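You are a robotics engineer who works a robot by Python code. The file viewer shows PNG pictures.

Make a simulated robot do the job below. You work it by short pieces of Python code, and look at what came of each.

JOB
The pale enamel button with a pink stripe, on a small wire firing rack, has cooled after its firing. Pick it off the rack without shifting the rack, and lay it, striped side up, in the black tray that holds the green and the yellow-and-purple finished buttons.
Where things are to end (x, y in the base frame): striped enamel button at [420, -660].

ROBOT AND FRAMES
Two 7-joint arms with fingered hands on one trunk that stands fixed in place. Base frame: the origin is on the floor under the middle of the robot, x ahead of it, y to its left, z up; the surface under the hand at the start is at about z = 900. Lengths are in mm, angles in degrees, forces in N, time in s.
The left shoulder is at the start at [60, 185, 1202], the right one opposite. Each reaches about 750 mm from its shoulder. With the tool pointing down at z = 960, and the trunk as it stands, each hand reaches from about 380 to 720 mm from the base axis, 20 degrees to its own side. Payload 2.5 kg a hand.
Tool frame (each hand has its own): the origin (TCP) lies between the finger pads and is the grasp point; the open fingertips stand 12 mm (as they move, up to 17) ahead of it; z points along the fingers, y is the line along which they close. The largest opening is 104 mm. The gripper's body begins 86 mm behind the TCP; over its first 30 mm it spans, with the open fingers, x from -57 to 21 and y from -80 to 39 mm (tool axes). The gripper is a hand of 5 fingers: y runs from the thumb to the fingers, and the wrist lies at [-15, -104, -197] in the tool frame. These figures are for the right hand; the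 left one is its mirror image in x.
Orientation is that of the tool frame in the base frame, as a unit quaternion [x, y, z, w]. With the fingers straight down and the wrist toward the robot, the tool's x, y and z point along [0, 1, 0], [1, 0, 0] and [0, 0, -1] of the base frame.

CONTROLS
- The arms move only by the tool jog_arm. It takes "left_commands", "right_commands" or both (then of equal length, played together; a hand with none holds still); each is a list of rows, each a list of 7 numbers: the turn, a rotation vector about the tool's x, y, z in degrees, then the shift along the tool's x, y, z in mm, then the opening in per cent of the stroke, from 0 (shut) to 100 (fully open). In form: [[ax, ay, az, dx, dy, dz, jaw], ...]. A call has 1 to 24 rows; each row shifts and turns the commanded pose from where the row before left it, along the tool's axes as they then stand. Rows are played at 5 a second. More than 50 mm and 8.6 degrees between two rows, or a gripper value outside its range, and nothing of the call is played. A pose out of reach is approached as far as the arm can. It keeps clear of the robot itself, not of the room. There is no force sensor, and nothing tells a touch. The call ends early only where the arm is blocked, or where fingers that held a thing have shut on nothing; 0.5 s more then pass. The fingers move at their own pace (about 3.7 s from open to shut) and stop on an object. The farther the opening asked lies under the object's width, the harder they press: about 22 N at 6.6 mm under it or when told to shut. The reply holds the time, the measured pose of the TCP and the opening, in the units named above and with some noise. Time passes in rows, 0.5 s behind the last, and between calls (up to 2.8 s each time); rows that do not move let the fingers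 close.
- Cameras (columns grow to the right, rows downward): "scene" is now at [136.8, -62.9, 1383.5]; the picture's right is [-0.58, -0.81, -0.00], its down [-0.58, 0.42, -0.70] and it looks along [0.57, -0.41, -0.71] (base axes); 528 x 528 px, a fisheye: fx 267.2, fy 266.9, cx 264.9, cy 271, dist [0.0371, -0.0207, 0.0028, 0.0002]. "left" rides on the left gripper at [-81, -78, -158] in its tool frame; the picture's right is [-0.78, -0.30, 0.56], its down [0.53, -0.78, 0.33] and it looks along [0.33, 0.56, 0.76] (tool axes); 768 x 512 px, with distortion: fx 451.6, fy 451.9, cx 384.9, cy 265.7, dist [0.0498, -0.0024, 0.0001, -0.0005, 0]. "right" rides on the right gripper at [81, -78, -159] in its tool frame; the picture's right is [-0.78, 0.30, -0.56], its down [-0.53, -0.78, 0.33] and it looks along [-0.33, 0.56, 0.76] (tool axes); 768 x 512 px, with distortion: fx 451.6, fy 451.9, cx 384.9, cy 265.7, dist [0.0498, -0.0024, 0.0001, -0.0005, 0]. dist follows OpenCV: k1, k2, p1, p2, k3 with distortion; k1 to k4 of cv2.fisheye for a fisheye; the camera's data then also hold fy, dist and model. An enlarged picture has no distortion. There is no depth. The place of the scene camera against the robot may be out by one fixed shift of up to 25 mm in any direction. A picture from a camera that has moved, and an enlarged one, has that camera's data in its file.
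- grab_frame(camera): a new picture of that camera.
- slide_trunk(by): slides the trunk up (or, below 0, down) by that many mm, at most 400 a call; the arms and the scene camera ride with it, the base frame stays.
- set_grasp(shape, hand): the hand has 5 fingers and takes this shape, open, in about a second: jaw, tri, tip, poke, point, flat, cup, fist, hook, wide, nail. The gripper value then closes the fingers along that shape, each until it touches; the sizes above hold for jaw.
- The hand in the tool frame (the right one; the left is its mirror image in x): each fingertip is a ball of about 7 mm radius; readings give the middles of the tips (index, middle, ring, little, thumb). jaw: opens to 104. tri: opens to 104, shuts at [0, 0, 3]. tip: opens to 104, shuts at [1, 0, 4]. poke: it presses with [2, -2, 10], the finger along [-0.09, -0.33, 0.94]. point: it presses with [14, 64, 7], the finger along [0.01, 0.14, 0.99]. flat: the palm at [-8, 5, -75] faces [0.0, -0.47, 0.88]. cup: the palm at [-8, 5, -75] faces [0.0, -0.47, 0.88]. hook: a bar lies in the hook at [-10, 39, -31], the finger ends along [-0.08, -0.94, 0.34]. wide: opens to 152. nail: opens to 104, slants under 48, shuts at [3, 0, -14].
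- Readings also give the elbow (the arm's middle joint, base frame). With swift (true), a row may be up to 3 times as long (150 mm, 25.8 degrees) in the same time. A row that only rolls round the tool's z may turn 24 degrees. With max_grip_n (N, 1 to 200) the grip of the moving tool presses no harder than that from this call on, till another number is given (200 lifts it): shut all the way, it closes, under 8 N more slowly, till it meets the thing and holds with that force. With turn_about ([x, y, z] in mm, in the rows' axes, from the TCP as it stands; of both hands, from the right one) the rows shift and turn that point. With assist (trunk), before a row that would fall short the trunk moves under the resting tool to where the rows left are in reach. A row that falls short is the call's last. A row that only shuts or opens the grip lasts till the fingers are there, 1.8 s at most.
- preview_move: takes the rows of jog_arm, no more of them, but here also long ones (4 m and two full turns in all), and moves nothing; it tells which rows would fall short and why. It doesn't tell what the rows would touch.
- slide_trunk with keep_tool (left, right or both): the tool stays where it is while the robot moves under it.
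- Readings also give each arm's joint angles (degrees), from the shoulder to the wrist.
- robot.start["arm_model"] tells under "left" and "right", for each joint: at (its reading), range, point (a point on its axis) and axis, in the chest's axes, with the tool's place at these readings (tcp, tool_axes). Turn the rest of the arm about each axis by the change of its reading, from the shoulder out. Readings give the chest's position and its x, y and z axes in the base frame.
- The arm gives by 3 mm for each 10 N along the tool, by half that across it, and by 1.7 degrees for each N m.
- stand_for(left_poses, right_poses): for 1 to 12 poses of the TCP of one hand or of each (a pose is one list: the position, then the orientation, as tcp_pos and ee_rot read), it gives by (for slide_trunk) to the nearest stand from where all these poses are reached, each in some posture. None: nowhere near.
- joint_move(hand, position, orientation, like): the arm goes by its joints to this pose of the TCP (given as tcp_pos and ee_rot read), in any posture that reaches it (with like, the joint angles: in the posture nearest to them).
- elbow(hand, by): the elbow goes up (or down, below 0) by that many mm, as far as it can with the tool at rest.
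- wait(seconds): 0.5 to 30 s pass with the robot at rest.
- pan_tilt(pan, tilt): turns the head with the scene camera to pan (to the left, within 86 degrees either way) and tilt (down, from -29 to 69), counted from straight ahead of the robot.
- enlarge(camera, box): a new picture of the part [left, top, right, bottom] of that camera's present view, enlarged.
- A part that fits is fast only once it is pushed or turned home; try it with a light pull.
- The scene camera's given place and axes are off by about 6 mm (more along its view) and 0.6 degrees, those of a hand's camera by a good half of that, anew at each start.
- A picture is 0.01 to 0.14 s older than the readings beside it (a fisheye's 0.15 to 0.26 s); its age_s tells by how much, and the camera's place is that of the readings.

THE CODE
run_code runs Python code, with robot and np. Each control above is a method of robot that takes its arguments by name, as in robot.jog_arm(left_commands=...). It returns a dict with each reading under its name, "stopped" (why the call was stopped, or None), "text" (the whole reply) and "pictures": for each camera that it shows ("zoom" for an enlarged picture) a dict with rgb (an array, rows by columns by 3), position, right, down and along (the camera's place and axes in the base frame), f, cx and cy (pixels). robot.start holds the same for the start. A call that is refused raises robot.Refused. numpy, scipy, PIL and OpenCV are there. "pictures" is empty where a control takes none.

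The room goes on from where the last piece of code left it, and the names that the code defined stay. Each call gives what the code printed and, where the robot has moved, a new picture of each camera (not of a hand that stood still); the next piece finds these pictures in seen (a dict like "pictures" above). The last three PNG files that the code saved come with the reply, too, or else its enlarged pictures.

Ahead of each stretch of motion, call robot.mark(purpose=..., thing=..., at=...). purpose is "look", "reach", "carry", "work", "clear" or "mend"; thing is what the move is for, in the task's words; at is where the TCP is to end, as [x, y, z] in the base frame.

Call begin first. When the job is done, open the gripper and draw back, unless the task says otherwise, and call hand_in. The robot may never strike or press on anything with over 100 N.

Request:
begin()

```text
The code runs in /workdir/runs/start0.
t: 0.0
left_tcp_pos: [460.4, -19.0, 1160.8]
left_ee_rot: [0.707, 0.707, 0.0, 0.001]
left_opening: 103.8
left_shape: jaw
left_fingertips: [[-5.9, 58.1, 2.5], [11.3, 58.9, 4.4], [28.0, 59.9, 0.1], [43.0, 56.7, -18.4], [0.7, -58.5, 2.5]]
left_joint angles: [118.6, 17.1, -90.5, 96.2, -98.4, 87.8, -100.7]
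left_elbow: [294.2, 246.7, 1327.7]
right_tcp_pos: [291.7, -448.1, 1146.4]
right_ee_rot: [0.707, 0.707, -0.001, -0.001]
right_opening: 103.8
right_shape: jaw
right_fingertips: [[6.0, 58.1, 3.6], [-11.2, 58.5, 3.4], [-28.4, 59.0, 0.2], [-43.4, 57.4, -18.9], [0.7, -58.5, 2.8]]
right_joint angles: [67.5, 122.0, -47.5, 109.9, 112.7, -70.0, -4.9]
right_elbow: [-54.1, -423.1, 1266.0]
trunk travel left (down, up): [-757.0, 93.0]
chest position: [3.4, -2.8, 1203.1]
chest axes: [[1.0, 0.0, -0.0024], [0.0, 1.0, 0.0021], [0.0024, -0.0021, 1.0]]
head pan, tilt: [-35.8, 45.3]
at 0 s; pictures: scene, right, left
```

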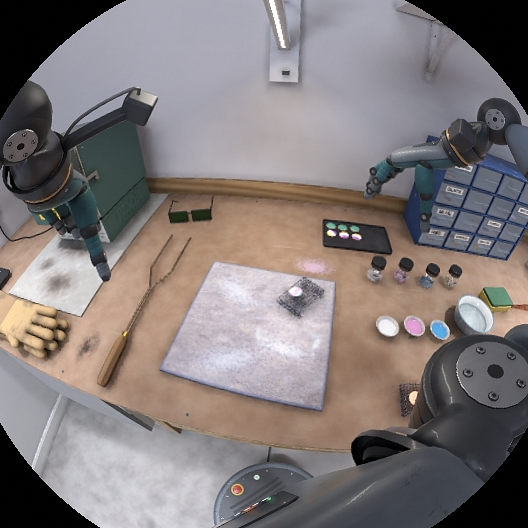

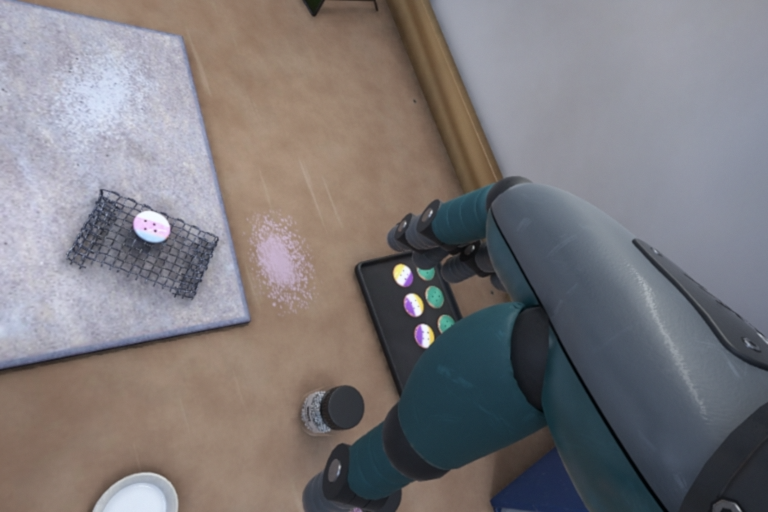

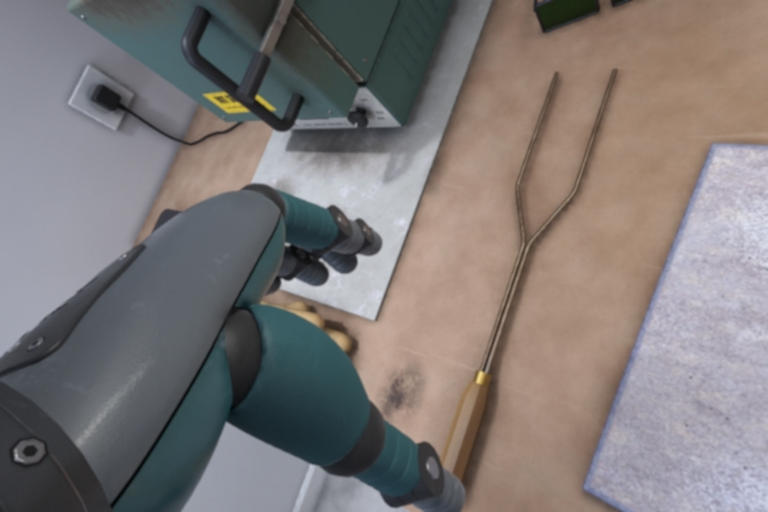

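```python
import numpy as np, cv2
from PIL import Image
S=robot.start
print(S.keys())
for k,p in S['pictures'].items():
    print(k,{a:b for a,b in p.items() if a!='rgb'})
print(S['arm_model'])
z1=robot.enlarge(camera='scene',box=[260,255,345,340])
z2=robot.enlarge(camera='right',box=[50,160,240,320])
z3=robot.enlarge(camera='scene',box=[310,195,400,285])
for z in (z1,z2,z3):
    print({a:b for a,b in z['pictures']['zoom'].items() if a!='rgb'}, z['pictures']['zoom']['rgb'].shape)
```

```text
dict_keys(['stopped', 'text', 't', 'left_tcp_pos', 'left_ee_rot', 'left_opening', 'left_shape', 'left_fingertips', 'left_joint angles', 'left_elbow', 'right_tcp_pos', 'right_ee_rot', 'right_opening', 'right_shape', 'right_fingertips', 'right_joint angles', 'right_elbow', 'trunk travel left (down, up)', 'chest position', 'chest axes', 'head pan, tilt', 'pictures', 'arm_model'])
scene {'position': array([ 136.8,  -62.9, 1383.5]), 'right': array([-5.846e-01, -8.114e-01, -2.000e-04]), 'down': array([-0.5781,  0.4167, -0.7016]), 'along': array([ 0.5693, -0.41  , -0.7126]), 'f': 267.2, 'cx': 264.9, 'cy': 271.0, 'fy': 266.9, 'dist': array([ 0.0371, -0.0207,  0.0028,  0.0002]), 'model': 'fisheye', 'age_s': 0.194}
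right {'position': array([ 213.6, -367.9, 1306.3]), 'right': array([ 0.2956, -0.7766,  0.5565]), 'down': array([-0.7764, -0.5346, -0.3337]), 'along': array([ 0.5566, -0.3334, -0.7609]), 'f': 451.6, 'cx': 384.9, 'cy': 265.7, 'fy': 451.9, 'dist': array([ 0.0498, -0.0024,  0.0001, -0.0005,  0.    ]), 'model': 'radial', 'age_s': 0.026}
left {'position': array([ 382.1, -100. , 1319.2]), 'right': array([-0.2958, -0.7754, -0.5578]), 'down': array([-0.7763,  0.5355, -0.3328]), 'along': array([ 0.5568,  0.3346, -0.7603]), 'f': 451.6, 'cx': 384.9, 'cy': 265.7, 'fy': 451.9, 'dist': array([ 0.0498, -0.0024,  0.0001, -0.0005,  0.    ]), 'model': 'radial', 'age_s': 0.029}
{'left': {'at': [118.61, 17.12, -90.51, 96.16, -98.43, 87.81, -100.71], 'range': [[-66.0, 170.0], [-23.0, 147.0], [-147.0, 147.0], [2.0, 144.0], [-164.0, 164.0], [-115.0, 115.0], [-172.0, 172.0]], 'point': [[57.1, 127.3, -0.2], [57.1, 187.5, -0.3], [124.9, 211.4, 36.9], [288.5, 248.1, 126.4], [319.7, 171.9, 142.8], [349.4, 1.7, 157.6], [382.7, 1.5, 113.9]], 'axis': [[0.0, -1.0, 0.0021], [-0.481, 0.0018, 0.8767], [-0.8379, -0.2954, -0.459], [0.4786, 0.0068, -0.878], [-0.171, 0.9815, -0.0857], [0.7818, 0.1881, 0.5945], [-0.6058, 0.0028, 0.7956]], 'slides': [False, False, False, False, False, False, False], 'tcp': [454.8, -14.0, -39.0], 'tool_axes': [[-0.0001, 1.0, -0.0036], [1.0, 0.0001, 0.0049], [0.0049, -0.0036, -1.0]]}, 'right': {'at': [67.46, 122.01, -47.54, 109.86, 112.66, -70.01, -4.88], 'range': [[-66.0, 170.0], [-23.0, 147.0], [-147.0, 147.0], [2.0, 144.0], [-164.0, 164.0], [-115.0, 115.0], [-172.0, 172.0]], 'point': [[57.1, -122.3, 0.4], [57.1, -182.5, 0.5], [17.4, -251.2, 17.0], [-58.5, -419.2, 63.2], [15.6, -444.2, 93.7], [180.8, -457.9, 144.8], [214.0, -458.1, 101.0]], 'axis': [[0.0, -1.0, 0.0021], [-0.3811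, -0.0019, -0.9245], [-0.4901, -0.8475, 0.2037], [-0.2481, 0.3597, 0.8995], [0.9524, -0.0791, 0.2944], [-0.0678, -0.9965, -0.0485], [0.6048, -0.0024, -0.7964]], 'slides': [False, False, False, False, False, False, False], 'tcp': [286.0, -443.5, -52.1], 'tool_axes': [[0.0, 1.0, -0.003], [1.0, 0.0, 0.0038], [0.0038, -0.003, -1.0]]}}
{'position': array([ 136.8,  -62.9, 1383.5]), 'right': array([-5.846e-01, -8.114e-01, -2.000e-04]), 'down': array([-0.5781,  0.4167, -0.7016]), 'along': array([ 0.5693, -0.41  , -0.7126]), 'f': 1584.8, 'cx': 29.4, 'cy': 97.7, 'age_s': 0.194} (528, 528, 3)
{'position': array([ 213.6, -367.9, 1306.3]), 'right': array([ 0.2956, -0.7766,  0.5565]), 'down': array([-0.7764, -0.5346, -0.3337]), 'along': array([ 0.5566, -0.3334, -0.7609]), 'f': 1456.6, 'cx': 1141.7, 'cy': 337.9, 'age_s': 0.026} (512, 768, 3)
{'position': array([ 136.8,  -62.9, 1383.5]), 'right': array([-5.846e-01, -8.114e-01, -2.000e-04]), 'down': array([-0.5781,  0.4167, -0.7016]), 'along': array([ 0.5693, -0.41  , -0.7126]), 'f': 1341.9, 'cx': -228.8, 'cy': 438.8, 'age_s': 0.194} (528, 528, 3)
at 0 s; pictures: 002_zoom.png, 003_zoom.png, 004_zoom.png
```

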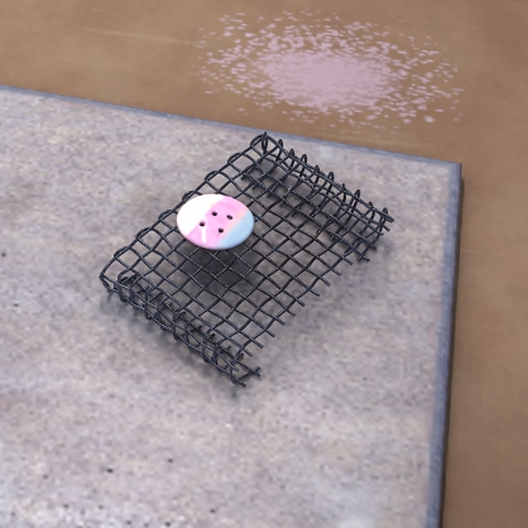

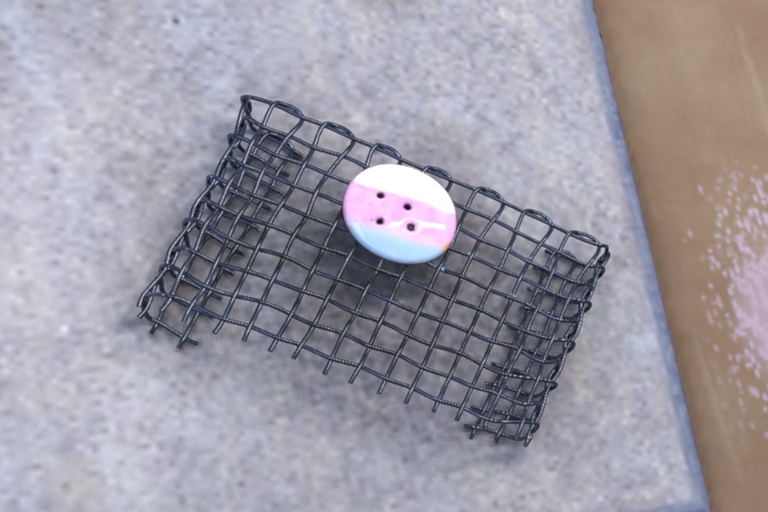

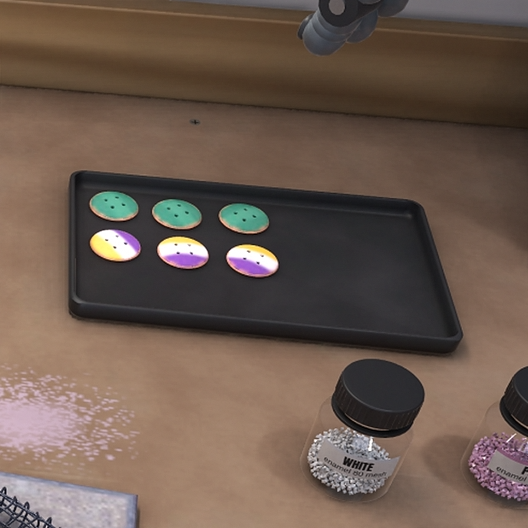

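```python
def ray(p,u,v):
    if 'dist' in p and p.get('dist') is not None:
        K=np.array([[p['f'],0,p['cx']],[0,p['fy'],p['cy']],[0,0,1]])
        pt=np.array([[[u,v]]],float)
        if p['model']=='fisheye': x,y=cv2.fisheye.undistortPoints(pt,K,np.array(p['dist']))[0,0]
        else: x,y=cv2.undistortPoints(pt,K,np.array(p['dist']))[0,0]
    else:
        x=(u-p['cx'])/p['f']; y=(v-p['cy'])/p['f']
    d=p['right']*x+p['down']*y+p['along']
    return np.array(p['position'],float),d/np.linalg.norm(d)
def tri(*rs):
    A=np.zeros((3,3));b=np.zeros(3)
    for o,d in rs:
        M=np.eye(3)-np.outer(d,d);A+=M;b+=M@o
    X=np.linalg.solve(A,b)
    return X,[np.linalg.norm(np.cross(X-o,d)) for o,d in rs]
def onz(r,z):
    o,d=r; return o+d*(z-o[2])/d[2]
def proj(p,X):
    v=np.array(X,float)-p['position']; c=np.array([v@p['right'],v@p['down'],v@p['along']])
    if 'dist' in p:
        K=np.array([[p['f'],0,p['cx']],[0,p['fy'],p['cy']],[0,0,1]])
        if p['model']=='fisheye': return cv2.fisheye.projectPoints(c.reshape(1,1,3),np.zeros(3),np.zeros(3),K,np.array(p['dist']))[0].ravel()
        return cv2.projectPoints(c.reshape(1,1,3),np.zeros(3),np.zeros(3),K,np.array(p['dist']))[0].ravel()
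    return np.array([p['cx']+p['f']*c[0]/c[2],p['cy']+p['f']*c[1]/c[2]])
Z1,Z2,Z3=[z['pictures']['zoom'] for z in (z1,z2,z3)]
P=S['pictures']
print('btn',tri(ray(Z1,216.5,221.5),ray(Z2,394.5,212.5)))
print('rack c1',tri(ray(Z1,265,134),ray(Z2,606,250)))
print('rack c2',tri(ray(Z1,102,279),ray(Z2,244,98)))
print('tile corner',tri(ray(Z1,461,164),ray(P['right'],249,321)))
print('tile corner2',tri(ray(P['scene'],215,262),ray(P['right'],182,36),ray(P['left'],713,144)))
print('yp btn1',tri(ray(Z3,115,244),ray(P['right'],402,275)))
print('yp btn2',tri(ray(Z3,183,251),ray(P['right'],413,305)))
print('yp btn3',tri(ray(Z3,252,259),ray(P['right'],424,335)))
print('dot',tri(ray(Z3,194.5,122),ray(P['right'],414.5,101)))
print('target',proj(Z3,[420,-660,903]))
for q in [(72,172),(420,203),(462,340),(70,303)]: print(onz(ray(Z3,*q),910))
z4=robot.enlarge(camera='scene',box=[380,365,450,435])
z5=robot.enlarge(camera='right',box=[105,195,201,259])
z6=robot.enlarge(camera='scene',box=[275,272,315,312])
```

```text
btn (array([ 384.81423712, -327.95363497,  952.53625464]), [np.float64(6.6167740104992205), np.float64(6.61677401049911)])
rack c1 (array([ 408.68420088, -372.7683756 ,  948.45038023]), [np.float64(7.012160485032329), np.float64(7.012160485032128)])
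rack c2 (array([ 395.24229692, -285.1794931 ,  941.34273982]), [np.float64(6.271502387725241), np.float64(6.271502387725183)])
tile corner (array([ 361.65316838, -430.16471686,  938.77331895]), [np.float64(5.880957617093617), np.float64(5.8809576170937135)])
tile corner2 (array([ 591.74819206, -238.6497391 ,  922.46339549]), [np.float64(9.770236217603296), np.float64(5.460048047012641), np.float64(7.36838226674589)])
yp btn1 (array([ 493.87602229, -552.89925033,  939.07646858]), [np.float64(7.208819361244036), np.float64(7.20881936124398)])
yp btn2 (array([ 466.84279455, -575.65853251,  941.61601062]), [np.float64(6.884338365844295), np.float64(6.884338365844276)])
yp btn3 (array([ 439.64265963, -596.87895727,  944.93975186]), [np.float64(5.974691793326832), np.float64(5.974691793326785)])
dot (array([ 376.42280525, -401.52888075, 1163.94270569]), [np.float64(23.2236970216188), np.float64(23.22369702161915)])
target [343.18723839 303.59415639]
[ 593.81414764 -620.32017712  910.        ]
[ 448.68565107 -766.25194685  910.        ]
[ 359.50567019 -677.75002061  910.        ]
[ 504.02665532 -529.90685767  910.        ]
at 0 s; pictures: 005_zoom.png, 006_zoom.png, 007_zoom.png
```

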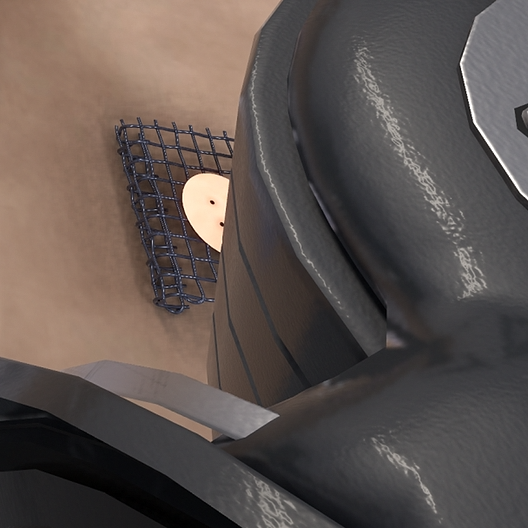

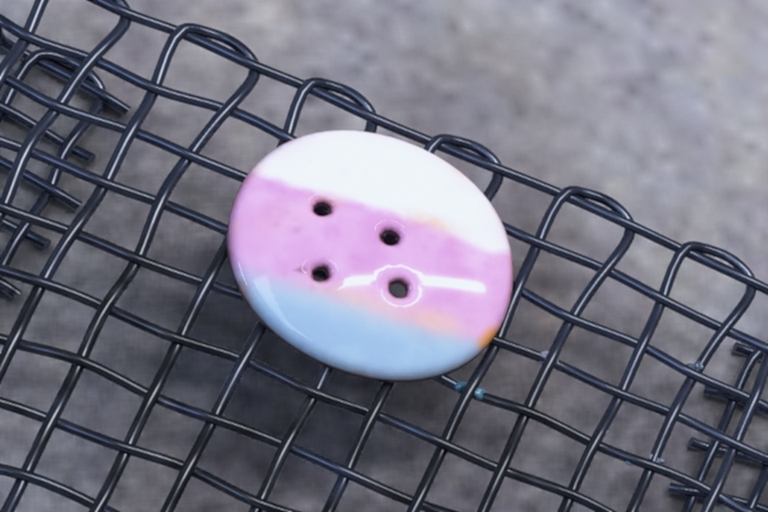

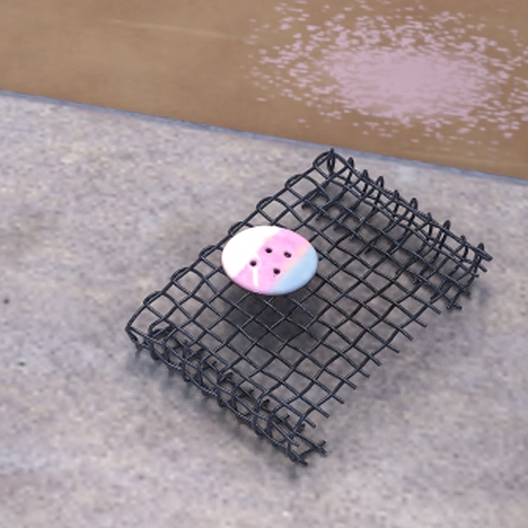

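```python
def zoom(cam,box):
    return robot.enlarge(camera=cam,box=[int(b) for b in box])['pictures']['zoom']
def zc(cam,u,v,w):
    if cam=='scene': return zoom(cam,[u-w,v-w,u+w,v+w])
    return zoom(cam,[max(0,u-1.5*w),max(0,v-w),u+1.5*w,v+w])
A1=zc('scene',205,240,50); A2=zoom('right',[150,0,400,160]); A3=zoom('left',[520,0,768,165])
for i,a in enumerate((A1,A2,A3)): Image.fromarray(a['rgb']).save(f'a{i}.png')
```

```text
at 0 s; pictures: a0.png, a1.png, a2.png
```

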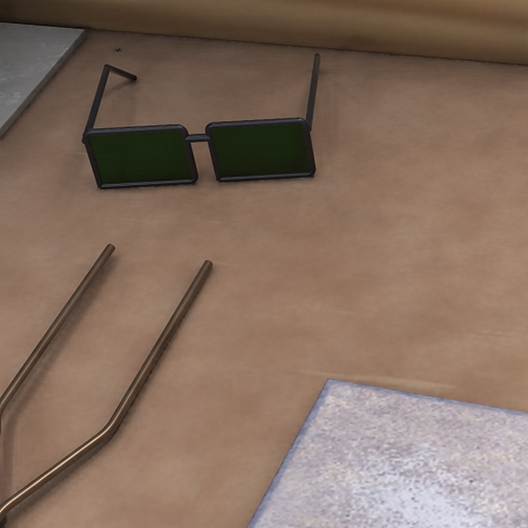

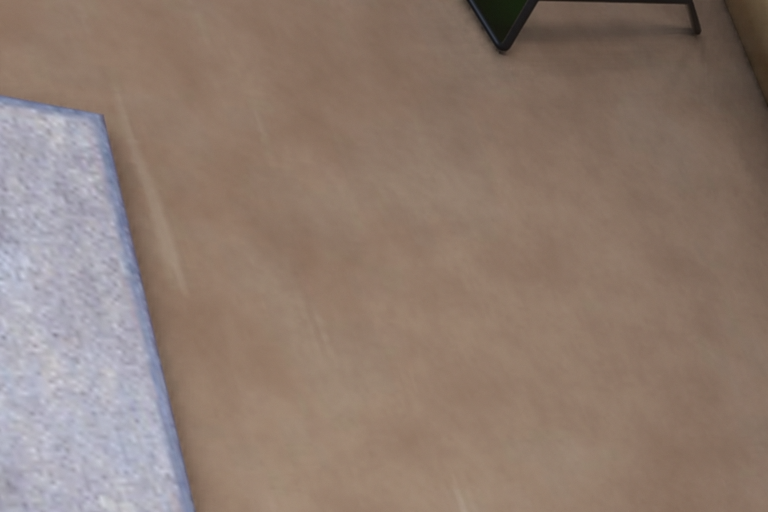

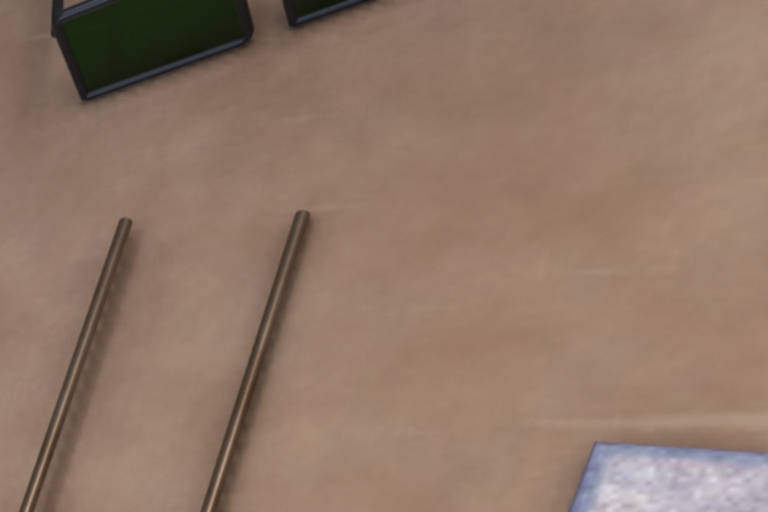

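```python
B1=zc('scene',125,335,55); B2=zoom('left',[340,290,673,512]); B3=zoom('right',[230,230,470,390])
for i,a in enumerate((B1,B2,B3)): Image.fromarray(a['rgb']).save(f'b{i}.png')
```

```text
at 0 s; pictures: b0.png, b1.png, b2.png
```

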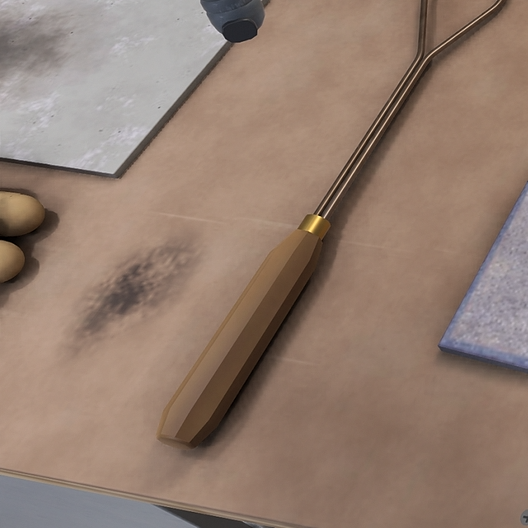

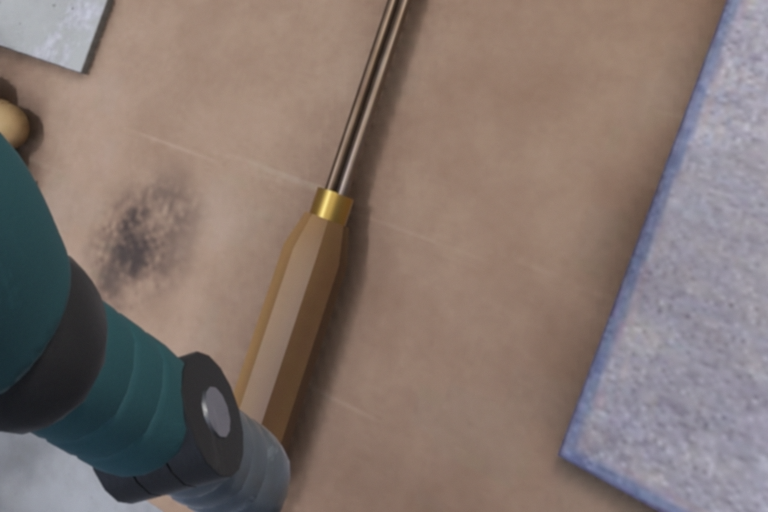

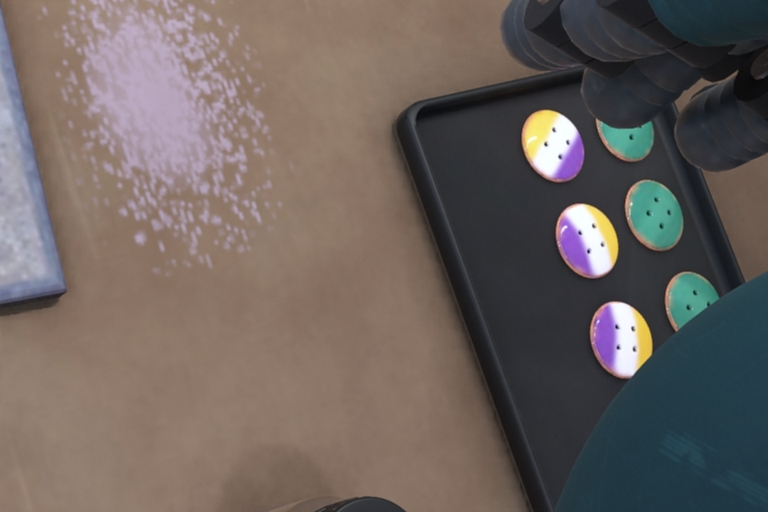

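```python
from scipy.optimize import least_squares
from scipy.spatial.transform import Rotation as Rot
Z5=z5['pictures']['zoom'];Z6=z6['pictures']['zoom']
obs={
'tile2':[('s',A1,328,379),('r',A2,102.5,115),('l',A3,596,442.5)],
'fork1':[('s',A1,111.5,246),('l',A3,125.5,221)],
'fork2':[('s',A1,209,263),('l',A3,303,213)],
'gl_l':[('s',A1,99.5,187),('l',A3,85,98)],
'gl_r':[('s',A1,313,175),('r',A2,503,48)],
'gl_t':[('s',A1,216.5,180),('l',A3,294,24)],
'mat':[('s',B1,114,175),('l',B2,82.5,71.5)],
'ferr':[('s',B1,314.5,226),('l',B2,331.5,206)],
'tile3':[('s',B1,439.5,346),('l',B2,561,455)],
'tile1':[('s',Z1,461.5,163.5),('r',B3,66,290)],
'yp1':[('s',Z3,115.5,243),('r',B3,557,143)],
'yp2':[('s',Z3,183,250.5),('r',B3,591.5,239)],
'yp3':[('s',Z3,253,258.5),('r',B3,626,338.5)],
'g2':[('s',Z3,177,212),('r',B3,658.5,212.5)],
'btn':[('s',Z6,271.5,259.7),('r',Z5,357.5,251.3)],
'rc1':[('s',Z1,265,134),('r',Z2,606,250)],
'rc2':[('s',Z1,102,279),('r',Z2,244,98)],
}
def pert(p,c):
    q=dict(p);R0=np.array([p['right'],p['down'],p['along']]).T
    R=R0@Rot.from_rotvec(np.radians(c[3:])).as_matrix()
    q['position']=p['position']+R0@c[:3];q['right'],q['down'],q['along']=R.T
    return q
def BA(obs,extra=None):
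    names=list(obs)
    X0=np.array([tri(*[ray(p,u,v) for _,p,u,v in obs[n]])[0] for n in names])
    def res(x):
        C={'s':x[:6],'r':x[6:12],'l':x[12:18]};X=dict(zip(names,x[18:].reshape(-1,3)))
        r=list(C['s']/[14,14,14,.4,.4,.4])+list(C['r']/[2,2,2.5,.25,.25,.25])+list(C['l']/[2,2,2.5,.25,.25,.25])
        for n in names:
            for c,p,u,v in obs[n]:
                o,d=ray(pert(p,C[c]),u,v);w=X[n]-o
                r+=list(np.cross(w/np.linalg.norm(w),d)/0.0012)
        r+=[(X['tile1'][2]-X['tile2'][2])/.5,(X['tile3'][2]-X['tile2'][2])/.5,(X['yp1'][2]-X['yp3'][2])/.5,(X['gl_l'][2]-X['gl_r'][2])/1]
        if extra: r+=extra(X,C)
        return np.array(r)
    s=least_squares(res,np.r_[np.zeros(18),X0.ravel()])
    x=s.x;cov=np.linalg.inv(s.jac.T@s.jac);sd=np.sqrt(np.diag(cov))
    print('cost',s.cost,'cams',x[:18].reshape(3,6).round(2))
    for n,X,e in zip(names,x[18:].reshape(-1,3),sd[18:].reshape(-1,3)):print(n,X.round(1),e.round(1))
    return {'s':x[:6],'r':x[6:12],'l':x[12:18]},dict(zip(names,x[18:].reshape(-1,3)))
np.set_printoptions(suppress=True,linewidth=150)
C,X=BA(obs)
zb=X['btn'][2]-1.5
q=pert(Z5,C['r'])
for uv in [(229,240),(512,280),(340,130),(400,380)]: print(onz(ray(q,*uv),zb).round(1))
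q=pert(Z2,C['r'])
for uv in [(244,98),(606,250),(530,425),(140,300)]: print('rack',onz(ray(q,*uv),zb-3).round(1))
q=pert(Z3,C['s'])
for uv in [(72,172),(420,203),(462,340),(70,303)]: print('tray',onz(ray(q,*uv),X['yp1'][2]+5).round(1))
print(proj(q,[420,-660,X['yp1'][2]]))
```

```text
cost 8.155582344225884 cams [[-3.19 21.68  8.13  0.1   0.31  0.04]
 [-0.43  0.11  1.98 -0.29 -0.18  0.15]
 [-0.81 -0.28 -2.31 -0.05 -0.16 -0.26]]
tile2 [ 600.1 -238.6  903.7] [4.5 2.2 5.7]
fork1 [ 768.6 -189.4  907.9] [8.7 2.7 7.7]
fork2 [ 730.2 -230.9  901. ] [7.6 2.8 7.4]
gl_l [ 839.4 -208.8  900.4] [8.7 2.6 6.7]
gl_r [ 776.1 -322.2  900.3] [7.7 2.8 6.6]
gl_t [ 797.8 -268.8  905.5] [9.8 3.6 8.2]
mat [633.1 124.  899.6] [5.4 5.3 6.5]
ferr [509.7  28.2 912.3] [3.6 3.8 6. ]
tile3 [401.1  -6.9 903.6] [2.5 3.3 5.7]
tile1 [ 367.9 -437.8  903.7] [2.3 3.2 5.7]
yp1 [ 509.5 -571.3  902.8] [4.9 5.8 7.4]
yp2 [ 482.9 -597.8  902.2] [4.7 6.4 7.6]
yp3 [ 454.7 -623.3  902.8] [4.2 6.7 7.4]
g2 [ 509.3 -621.8  903.1] [5.4 7.  7.9]
btn [ 388.  -326.9  926.4] [2.4 2.2 5.3]
rc1 [ 413.7 -374.4  920.2] [2.7 2.5 5.5]
rc2 [ 397.9 -282.1  917.2] [2.5 2.  5.4]
[ 382.5 -316.9  924.9]
[ 394.6 -340.   924.9]
[ 399.2 -318.4  924.9]
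[ 378.7 -337.3  924.9]
rack [ 395.9 -283.1  921.9]
rack [ 412.4 -374.4  921.9]
rack [ 357.9 -382.7  921.9]
rack [ 338.7 -295.6  921.9]
tray [ 568.8 -595.5  907.8]
tray [ 428.7 -736.5  907.8]
tray [ 342.8 -650.3  907.8]
tray [ 482.4 -507.7  907.8]
[346.37030682 265.4253949 ]
at 0 s; pictures: none, as the robot has not moved
```

```python
def Ryaw(a):
    a=np.radians(a);y=np.array([np.cos(a),np.sin(a),0]);z=np.array([0,0,-1.]);return np.array([np.cross(y,z),y,z]).T
def rows_from(p0,R0,poses):
    rows=[];p=np.array(p0,float);R=R0
    for (q,Rq,j) in poses:
        rv=np.degrees(Rot.from_matrix(R.T@Rq).as_rotvec());d=R.T@(np.array(q)-p)
        rows.append([float(x) for x in list(rv)+list(d)+[j]]);p=np.array(q,float);R=Rq
    return rows
p0=np.array(S['right_tcp_pos']);R0=Rot.from_quat(S['right_ee_rot']).as_matrix()
for yaw,y2 in ((-80,-60),(100,45)):
    poses=[([340,-390,1080],Ryaw(yaw/2),100),([388,-328,1000],Ryaw(yaw),100),([388,-328,925],Ryaw(yaw),100),([388,-328,1000],Ryaw(yaw),100),([420,-660,1000],Ryaw(y2),100),([420,-660,905],Ryaw(y2),100)]
    r=robot.preview_move(right_commands=rows_from(p0,R0,poses));print(r['text'])
T=zoom('scene',[330,120,528,318])
```

```text
every row is in reach
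right fingertips at the last pose, as now bent (base frame): [[453.0, -706.0, 904.0], [439.0, -716.0, 903.0], [425.0, -724.0, 906.0], [410.0, -730.0, 925.0], [390.0, -608.0, 904.0]]
right hand would fall short: row 5, 6 (row 5: the arm is stretched; short by 164.0 mm and 27.0 degrees; no clear posture reaches the last pose from here; with assist the robot looks for a place from which the rows are in reach)
right fingertips at the last pose, as now bent (base frame): [[456.0, -614.0, 904.0], [469.0, -625.0, 903.0], [481.0, -637.0, 907.0], [490.0, -649.0, 926.0], [378.0, -701.0, 904.0]]
at 0 s; pictures: scene, 016_zoom.png
```

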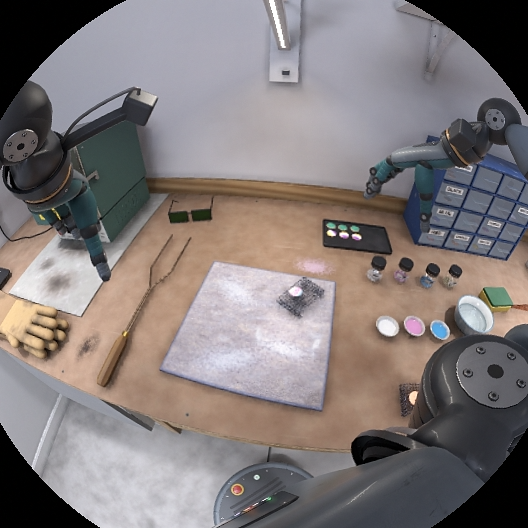

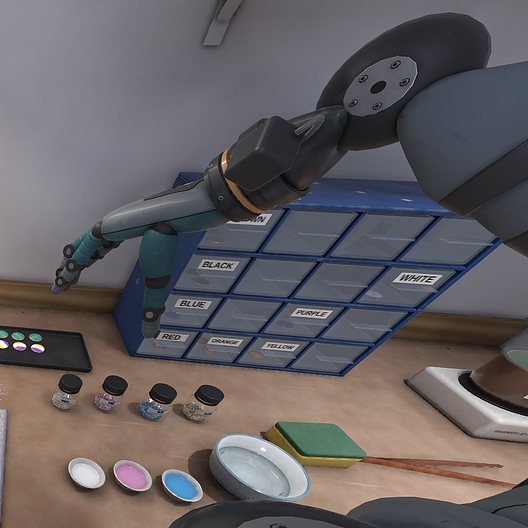

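```python
from scipy.spatial.transform import Slerp
def ss(t): return t*t*(3-2*t)
def show(r):
    for k in ('stopped','t','right_tcp_pos','right_ee_rot','right_opening','right_shape','right_fingertips','right_joint angles','right_elbow','chest position'):
        print(k,r.get(k))
pre=np.array([386.,-328.5,985.])
robot.mark(purpose='reach',thing='striped enamel button',at=[386,-328.5,985])
r=robot.set_grasp(shape='nail',hand='right');show(r)
p0=np.array(r['right_tcp_pos']);R0=Rot.from_quat(r['right_ee_rot']).as_matrix()
Rg=Ryaw(-80);sl=Slerp([0,1],Rot.from_matrix([R0,Rg]))
N=16;poses=[]
for i in range(1,N+1):
    s=ss(i/N)
    c=np.array([pre[0],pre[1],1090.])
    q=(1-s)**2*p0+2*s*(1-s)*c+s*s*pre
    poses.append((q,sl(s).as_matrix(),100+(39/1.04-100)*min(1,i/(N-2))))
r=robot.jog_arm(right_commands=rows_from(p0,R0,poses));show(r)
cmd_p,cmd_R=pre.copy(),Rg
r1=r
```

```text
stopped None
t 0.9
right_tcp_pos [291.2, -448.2, 1146.8]
right_ee_rot [0.707, 0.707, -0.001, -0.001]
right_opening 103.1
right_shape nail
right_fingertips [[0.9, 58.0, 3.2], [-8.5, -3.3, -42.2], [-25.3, -7.7, -49.7], [-37.0, -8.4, -55.6], [0.7, -58.5, 2.8]]
right_joint angles [67.4, 122.0, -47.4, 109.8, 112.7, -70.2, -4.9]
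right_elbow [-54.1, -423.1, 1266.0]
chest position [3.4, -2.8, 1203.1]
stopped None
t 5.4
right_tcp_pos [384.8, -327.7, 988.2]
right_ee_rot [0.996, 0.087, 0.002, -0.001]
right_opening 38.8
right_shape nail
right_fingertips [[1.6, 27.3, -13.8], [-9.0, -4.7, -47.6], [-25.3, -6.9, -55.2], [-36.3, -8.0, -61.6], [0.9, -27.6, -14.8]]
right_joint angles [80.8, 66.3, -82.9, 122.0, 57.8, -115.8, 128.7]
right_elbow [187.9, -423.3, 1184.8]
chest position [4.1, -1.0, 1200.6]
at 5 s; pictures: scene, right
```

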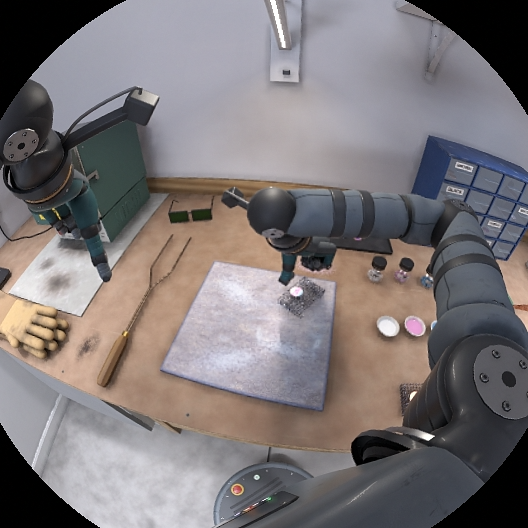

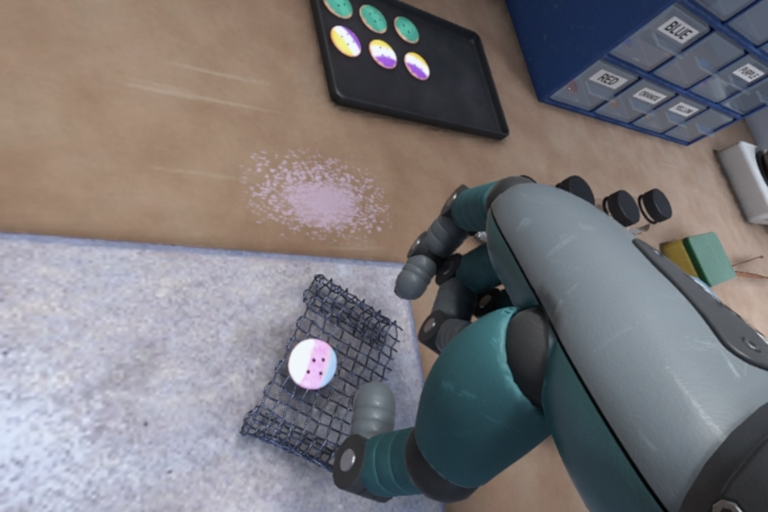

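```python
g=robot.grab_frame(camera='right');print(g['text']);F1=g['pictures']['right']
print({a:b for a,b in F1.items() if a!='rgb'})
D1=zc('right',313,364,43); D2=zoom('right',[170,255,485,465]); D3=zoom('right',[290,0,530,160])
for i,a in enumerate((D1,D2,D3)): Image.fromarray(a['rgb']).save(f'd{i}.png'); print(a['position'],a['along'])
```

```text
taken
{'position': array([ 450.4, -238.1, 1144.9]), 'right': array([-0.7148, -0.4278,  0.5532]), 'down': array([-0.6607,  0.6724, -0.3337]), 'along': array([-0.2292, -0.6041, -0.7634]), 'f': 451.6, 'cx': 384.9, 'cy': 265.7, 'fy': 451.9, 'dist': array([ 0.0498, -0.0024,  0.0001, -0.0005,  0.    ]), 'model': 'radial', 'age_s': 0.043}
[ 450.4 -238.1 1144.9] [-0.2292 -0.6041 -0.7634]
[ 450.4 -238.1 1144.9] [-0.2292 -0.6041 -0.7634]
[ 450.4 -238.1 1144.9] [-0.2292 -0.6041 -0.7634]
at 5 s; pictures: d0.png, d1.png, d2.png
```

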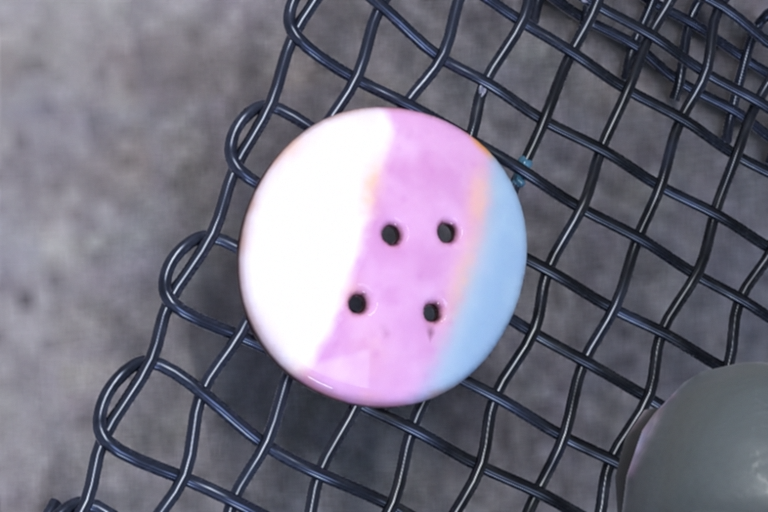

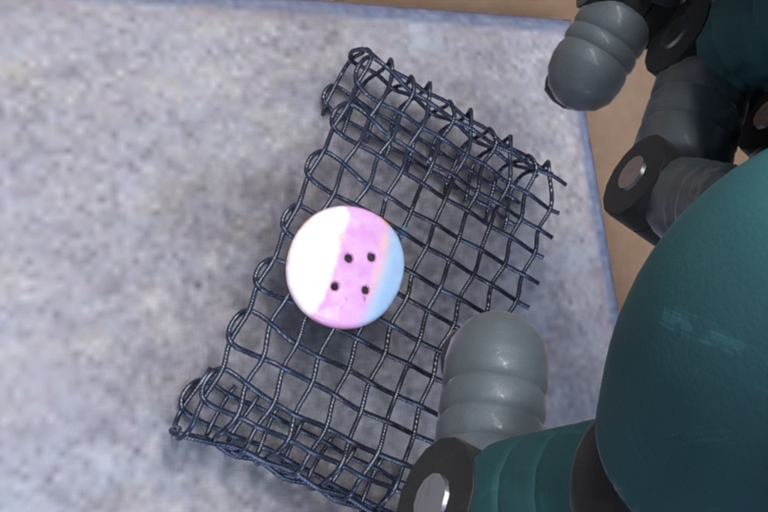

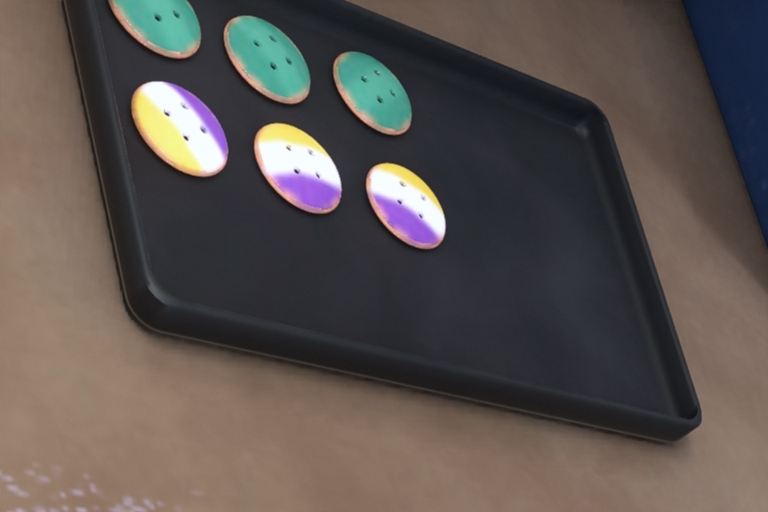

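```python
obs['h1']=[('r',Z5,322,207),('r',D1,357,303),('s',Z6,253.5,263.5)]
obs['h2']=[('r',Z5,389.5,236.5),('r',D1,390.5,234),('s',Z6,268.5,250.5)]
obs['h3']=[('r',Z5,320,273),('r',D1,431.5,312),('s',Z6,276,271)]
obs['h4']=[('r',Z5,398,288),('r',D1,446,232),('s',Z6,287.5,254.5)]
obs.pop('btn')
obs['bead1']=[('r',Z5,460,386.5),('r',D1,518,181)]
obs['bead2']=[('r',Z5,479,393),('r',D1,525,162.5)]
obs['bead3']=[('r',Z5,543,354),('r',D1,483,91)]
obs['yp1'].append(('r',D3,185,121.5));obs['yp2'].append(('r',D3,303.5,162));obs['yp3'].append(('r',D3,411,200));obs['g2'].append(('r',D3,273,52.5))
obs.pop('rc1');obs.pop('rc2')
C,X=BA(obs)
# rim circle fit
rim5=[(229,240),(245,180),(290,140),(340,130),(400,141),(460,175),(500,225),(513,280),(495,338),(450,371),(400,380),(340,371),(280,338),(243,293)]
rimD=[(239,260),(255,190),(300,133),(380,107),(450,122),(500,165),(527,245),(515,315),(470,378),(385,407),(310,388),(258,338)]
def fitrim(views):
    def res(x):
        return np.array([np.linalg.norm(onz(ray(q,*uv),x[2])[:2]-x[:2])-x[3] for q,pts in views for uv in pts])
    s=least_squares(res,[388,-328,922,14]);print('rim',s.x.round(2),np.abs(s.fun).max().round(2));return s.x
rim=fitrim([(pert(Z5,C['r']),rim5),(pert(D1,C['r']),rimD)])
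fitrim([(Z5,rim5),(D1,rimD)])
Rm=Rot.from_quat(r1['right_ee_rot']).as_matrix();pm=np.array(r1['right_tcp_pos'])
print('cam in tool',Rm.T@(F1['position']-pm), seen['right']['position'], r1['pictures'].keys())
w=robot.preview_move(right_commands=[[0,0,0,0,0,30,37.5],[0,0,0,0,0,40,37.5]]);print(w['text']);print(w.keys())
```

```text
cost 9.910552723025278 cams [[-2.31 23.78  5.41  0.05  0.35  0.12]
 [-0.52  2.79  0.35 -0.36 -0.28  0.28]
 [-0.92  0.72 -3.14 -0.11 -0.14 -0.13]]
tile2 [ 598.9 -238.6  901.6] [1.7 1.  3. ]
fork1 [ 768.2 -189.4  905.7] [6.  1.9 5.9]
fork2 [ 729.7 -231.2  898.6] [5.  2.  5.5]
gl_l [ 838.9 -209.   898.3] [4.5 1.7 4.2]
gl_r [ 775.3 -322.8  898.2] [3.8 1.3 4.1]
gl_t [ 797.2 -269.1  903.4] [7.  2.8 6.4]
mat [632.8 125.8 897.3] [3.5 3.4 4.6]
ferr [508.8  29.8 910. ] [2.1 2.4 3.9]
tile3 [399.4  -5.5 901.4] [1.5 2.  3. ]
tile1 [ 365.1 -438.3  901.6] [0.9 0.9 3. ]
yp1 [ 506.6 -572.4  900.8] [0.8 1.5 2.8]
yp2 [ 479.5 -598.5  900.7] [0.8 1.8 2.9]
yp3 [ 451.7 -624.4  900.7] [0.8 1.9 2.8]
g2 [ 506.1 -622.8  901.3] [1.  2.  2.9]
h1 [ 387.8 -321.8  924.3] [0.8 0.5 2.6]
h2 [ 388.7 -328.5  924.6] [0.8 0.5 2.5]
h3 [ 381.6 -325.4  924.2] [0.8 0.5 2.5]
h4 [ 384.5 -332.1  924.3] [0.8 0.5 2.5]
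bead1 [ 380.1 -342.1  920.4] [0.8 0.5 2.5]
bead2 [ 380.5 -343.9  920.5] [0.8 0.5 2.5]
bead3 [ 387.7 -346.7  920.8] [0.8 0.5 2.5]
rim [ 387.2  -328.06  921.83   13.59] 0.77
rim [ 389.38 -328.82  929.31   13.39] 1.45
cam in tool [  80.79188967  -77.12695205 -156.23864384] [ 450.4 -238.1 1144.9] dict_keys([])
every row is in reach
right fingertips at the last pose, as now bent (base frame): [[392.0, -353.0, 930.0], [376.0, -325.0, 963.0], [360.0, -325.0, 971.0], [349.0, -326.0, 978.0], [382.0, -299.0, 931.0]]
dict_keys(['stopped', 'text', 'every row is in reach', 'right fingertips at the last pose, as now bent (base frame)', 'pictures'])
at 5 s; pictures: scene
```

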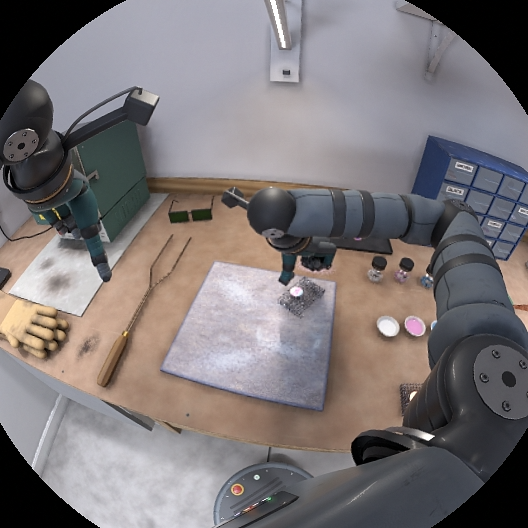

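```python
E1=zc('right',408,280,43);E2=zc('right',372,405,43);E3=zoom('scene',[258,240,346,328])
camT=Rot.from_quat(S['right_ee_rot']).as_matrix().T@(P['right']['position']-np.array(S['right_tcp_pos']))
Rc0=Rot.from_quat(S['right_ee_rot']).as_matrix().T@np.array([P['right'][k] for k in ('right','down','along')]).T
print(camT,Rc0)
def toolpose(p):
    Rc=np.array([p[k] for k in ('right','down','along')]).T
    R=Rc@Rc0.T;return p['position']-R@camT,R
tp,tR=toolpose(F1);print(tp,tR)
tips=[tp+tR@np.array(r1['right_fingertips'][i]) for i in (0,4)];print(tips)
for n,(a,c) in enumerate(((E1,'r'),(E2,'r'),(E3,'s'))):
    im=a['rgb'].copy()
    for t in tips:
        for q,col in ((a,(255,0,0)),(pert(a,C[c]),(0,255,0))):
            uv=proj(q,t);rad=7*q['f']/((t-q['position'])@q['along'])
            cv2.circle(im,tuple(int(round(x)) for x in uv),int(rad),col,1);cv2.circle(im,tuple(int(round(x)) for x in uv),1,col,1)
    Image.fromarray(im).save(f'e{n}.png')
```

```text
[  80.2         -78.55202041 -159.67842713] [[-0.7766     -0.5346     -0.3334    ]
 [ 0.29402456 -0.77545291  0.55875024]
 [-0.55733398  0.33589498  0.75932242]]
[ 385.48679996 -328.53134227  984.54280246] [[ 0.98473918  0.17410742  0.00241982]
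 [ 0.17417138 -0.98473926  0.00557659]
 [ 0.00329846 -0.00512691 -1.00007205]]
[array([ 391.7821218 , -355.21300695,  998.20910954]), array([ 381.5318871 , -301.27831787,  999.48834019])]
at 5 s; pictures: e0.png, e1.png, e2.png
```

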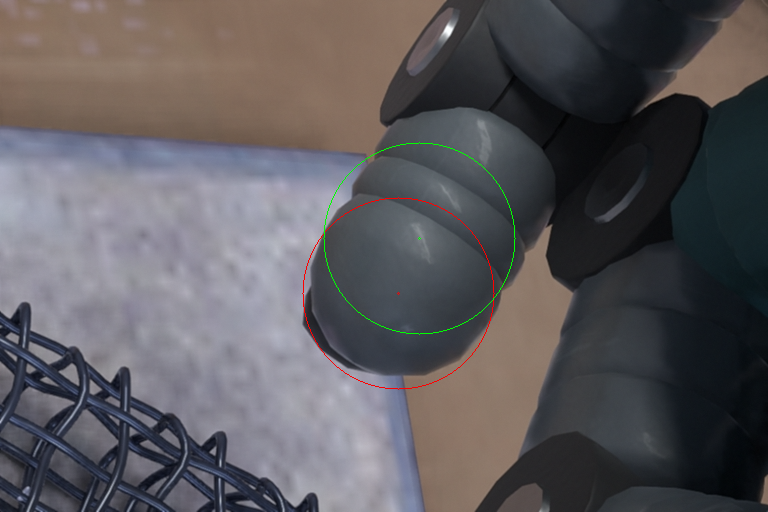

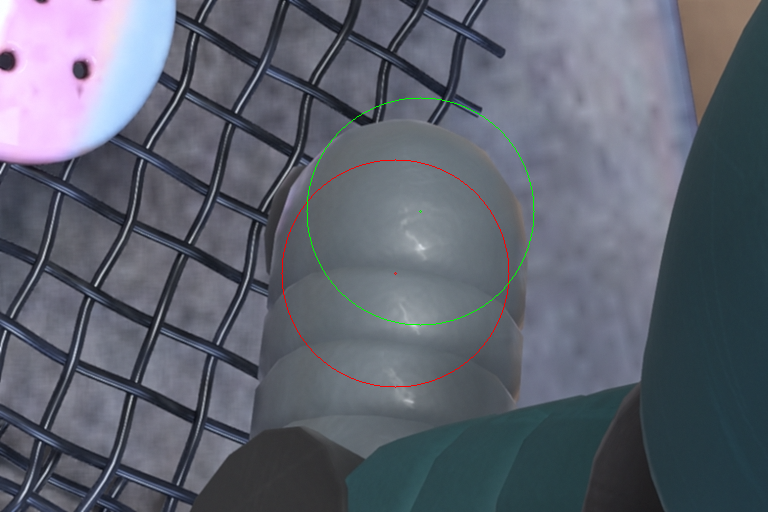

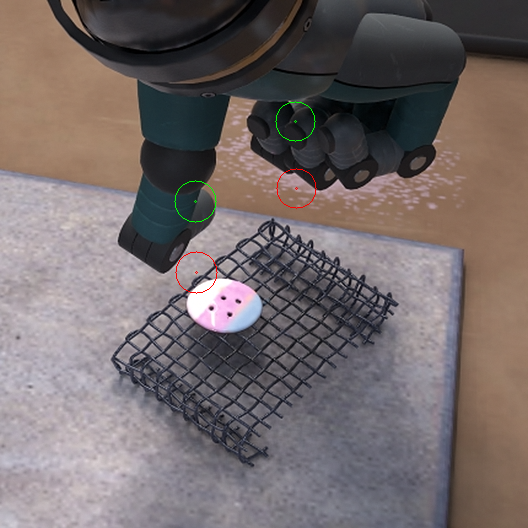

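```python
known=[('r',E1,405,280,tips[0],0.4),('r',E2,399,247,tips[1],0.4)]
def key(p): return tuple(np.round(p['position'],1))
def BA2(obs,known,rims,verbose=True):
    names=list(obs)
    views=sorted({key(p) for n in names for _,p,_,_ in obs[n]}|{key(p) for _,p,_ in rims})
    nv=len(views);vi={k:i for i,k in enumerate(views)}
    X0=np.array([tri(*[ray(pert(p,C[c]),u,v) for c,p,u,v in obs[n]])[0] for n in names])
    def loc(p,u,v):
        o,d=ray(p,u,v);R=np.array([p['right'],p['down'],p['along']]).T;return R,o,np.linalg.solve(R,d)
    L=[(i,c,vi[key(p)])+loc(p,u,v) for i,n in enumerate(names) for c,p,u,v in obs[n]]
    LR=[(c,vi[key(p)])+loc(p,u,v) for c,p,pts in rims for u,v in pts]
    def rr(R,o,dl,c):
        d=R@(dl+np.cross(np.radians(c[3:]),dl));return o+R@c[:3],d/np.linalg.norm(d)
    def un(x): return {'s':x[:6],'r':x[6:12],'l':x[12:18]},x[18:18+6*nv].reshape(-1,6),x[18+6*nv:-4].reshape(-1,3),x[-4:]
    def res(x):
        Cc,V,XX,rm=un(x);X=dict(zip(names,XX))
        r=list(Cc['s']/[14,14,14,.4,.4,.4])+list(Cc['r']/[2,2,2.5,.25,.25,.25])+list(Cc['l']/[2,2,2.5,.25,.25,.25])
        r+=list((V/[.4,.4,.4,.1,.1,.1]).ravel())
        for i,c,k,R,o,dl in L:
            o,d=rr(R,o,dl,Cc[c]+V[k]);w=XX[i]-o
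            r+=list(np.cross(w/np.linalg.norm(w),d)/(0.0005 if names[i][0] in 'hb' else 0.0012))
        for c,p,u,v,Y,sd in known:
            o,d=ray(pert(p,Cc[c]),u,v);r+=list(np.cross(Y-o,d)/sd)
        for c,k,R,o,dl in LR:
            r.append((np.linalg.norm(onz(rr(R,o,dl,Cc[c]+V[k]),rm[2])[:2]-rm[:2])-rm[3])/.5)
        r+=[(X['tile1'][2]-X['tile2'][2])/.5,(X['tile3'][2]-X['tile2'][2])/.5,(X['yp1'][2]-X['yp3'][2])/.5,(X['gl_l'][2]-X['gl_r'][2])/1]
        return np.array(r)
    s=least_squares(res,np.r_[C['s'],C['r'],C['l'],np.zeros(6*nv),X0.ravel(),rim])
    cov=np.linalg.inv(s.jac.T@s.jac);sd=un(np.sqrt(np.diag(cov)));Cc,V,XX,rm=un(s.x)
    print('cost',s.cost,'cams',s.x[:18].reshape(3,6).round(2));print(V.round(2))
    for n,Y,e in zip(names,XX,sd[2]):print(n,Y.round(1),e.round(1))
    print('rim',rm.round(2),sd[3].round(2))
    return Cc,dict(zip(names,XX)),rm,{k:V[i] for k,i in vi.items()}
C,X,rim,V=BA2(obs,known,[('r',Z5,rim5),('r',D1,rimD)])
print('thumb knuckle',tri(ray(pert(E3,C['s']),154,246),ray(pert(F1,C['r']),368,470)))
```

```text
cost 21.962591510810196 cams [[-1.64 21.4   7.11  0.13  0.36  0.1 ]
 [ 0.07  0.54  0.11 -0.28 -0.09  0.2 ]
 [-0.43 -0.46 -3.94  0.03 -0.05 -0.22]]
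[[-0.    0.02  0.01  0.01  0.02  0.01]
 [ 0.14  0.17  0.32 -0.16  0.03  0.06]
 [-0.02 -0.02 -0.1   0.   -0.01 -0.03]
 [-0.03  0.21 -0.3   0.04 -0.02 -0.02]]
tile2 [ 599.3 -240.8  904.6] [1.7 1.1 2.1]
fork1 [ 768.3 -191.8  908.5] [6.  1.9 5.5]
fork2 [ 729.9 -233.4  901.5] [5.  2.1 5.1]
gl_l [ 839.3 -211.4  901. ] [4.5 1.8 3.5]
gl_r [ 775.9 -325.   900.9] [3.8 1.4 3.4]
gl_t [ 797.8 -271.5  905.9] [7.1 2.9 6.1]
mat [632.5 121.9 900.5] [3.4 3.1 4. ]
ferr [509.1  26.5 913.1] [2.1 2.1 3.2]
tile3 [400.4  -8.6 904.5] [1.5 1.8 2.2]
tile1 [ 366.5 -439.4  904.7] [0.9 1.1 2.1]
yp1 [ 507.4 -573.2  904.1] [1.3 1.8 2.3]
yp2 [ 480.4 -599.2  904. ] [1.2 2.  2.3]
yp3 [ 452.8 -625.2  904. ] [1.2 2.  2.3]
g2 [ 507.1 -623.6  904.5] [1.4 2.2 2.4]
h1 [ 388.9 -323.3  927.6] [0.6 0.7 1.5]
h2 [ 389.9 -329.9  927.9] [0.6 0.7 1.5]
h3 [ 382.8 -326.9  927.5] [0.7 0.7 1.5]
h4 [ 385.6 -333.5  927.6] [0.6 0.7 1.5]
bead1 [ 381.3 -343.4  923.8] [0.7 0.7 1.5]
bead2 [ 381.7 -345.3  923.9] [0.7 0.7 1.5]
bead3 [ 388.9 -348.   924.2] [0.6 0.7 1.5]
rim [ 388.37 -329.49  925.23   13.51] [0.65 0.69 1.5  0.12]
thumb knuckle (array([ 374.63772098, -279.72903456, 1002.88633117]), [np.float64(0.7994994628357421), np.float64(0.7994994628356392)])
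at 5 s; pictures: none, as the robot has not moved
```

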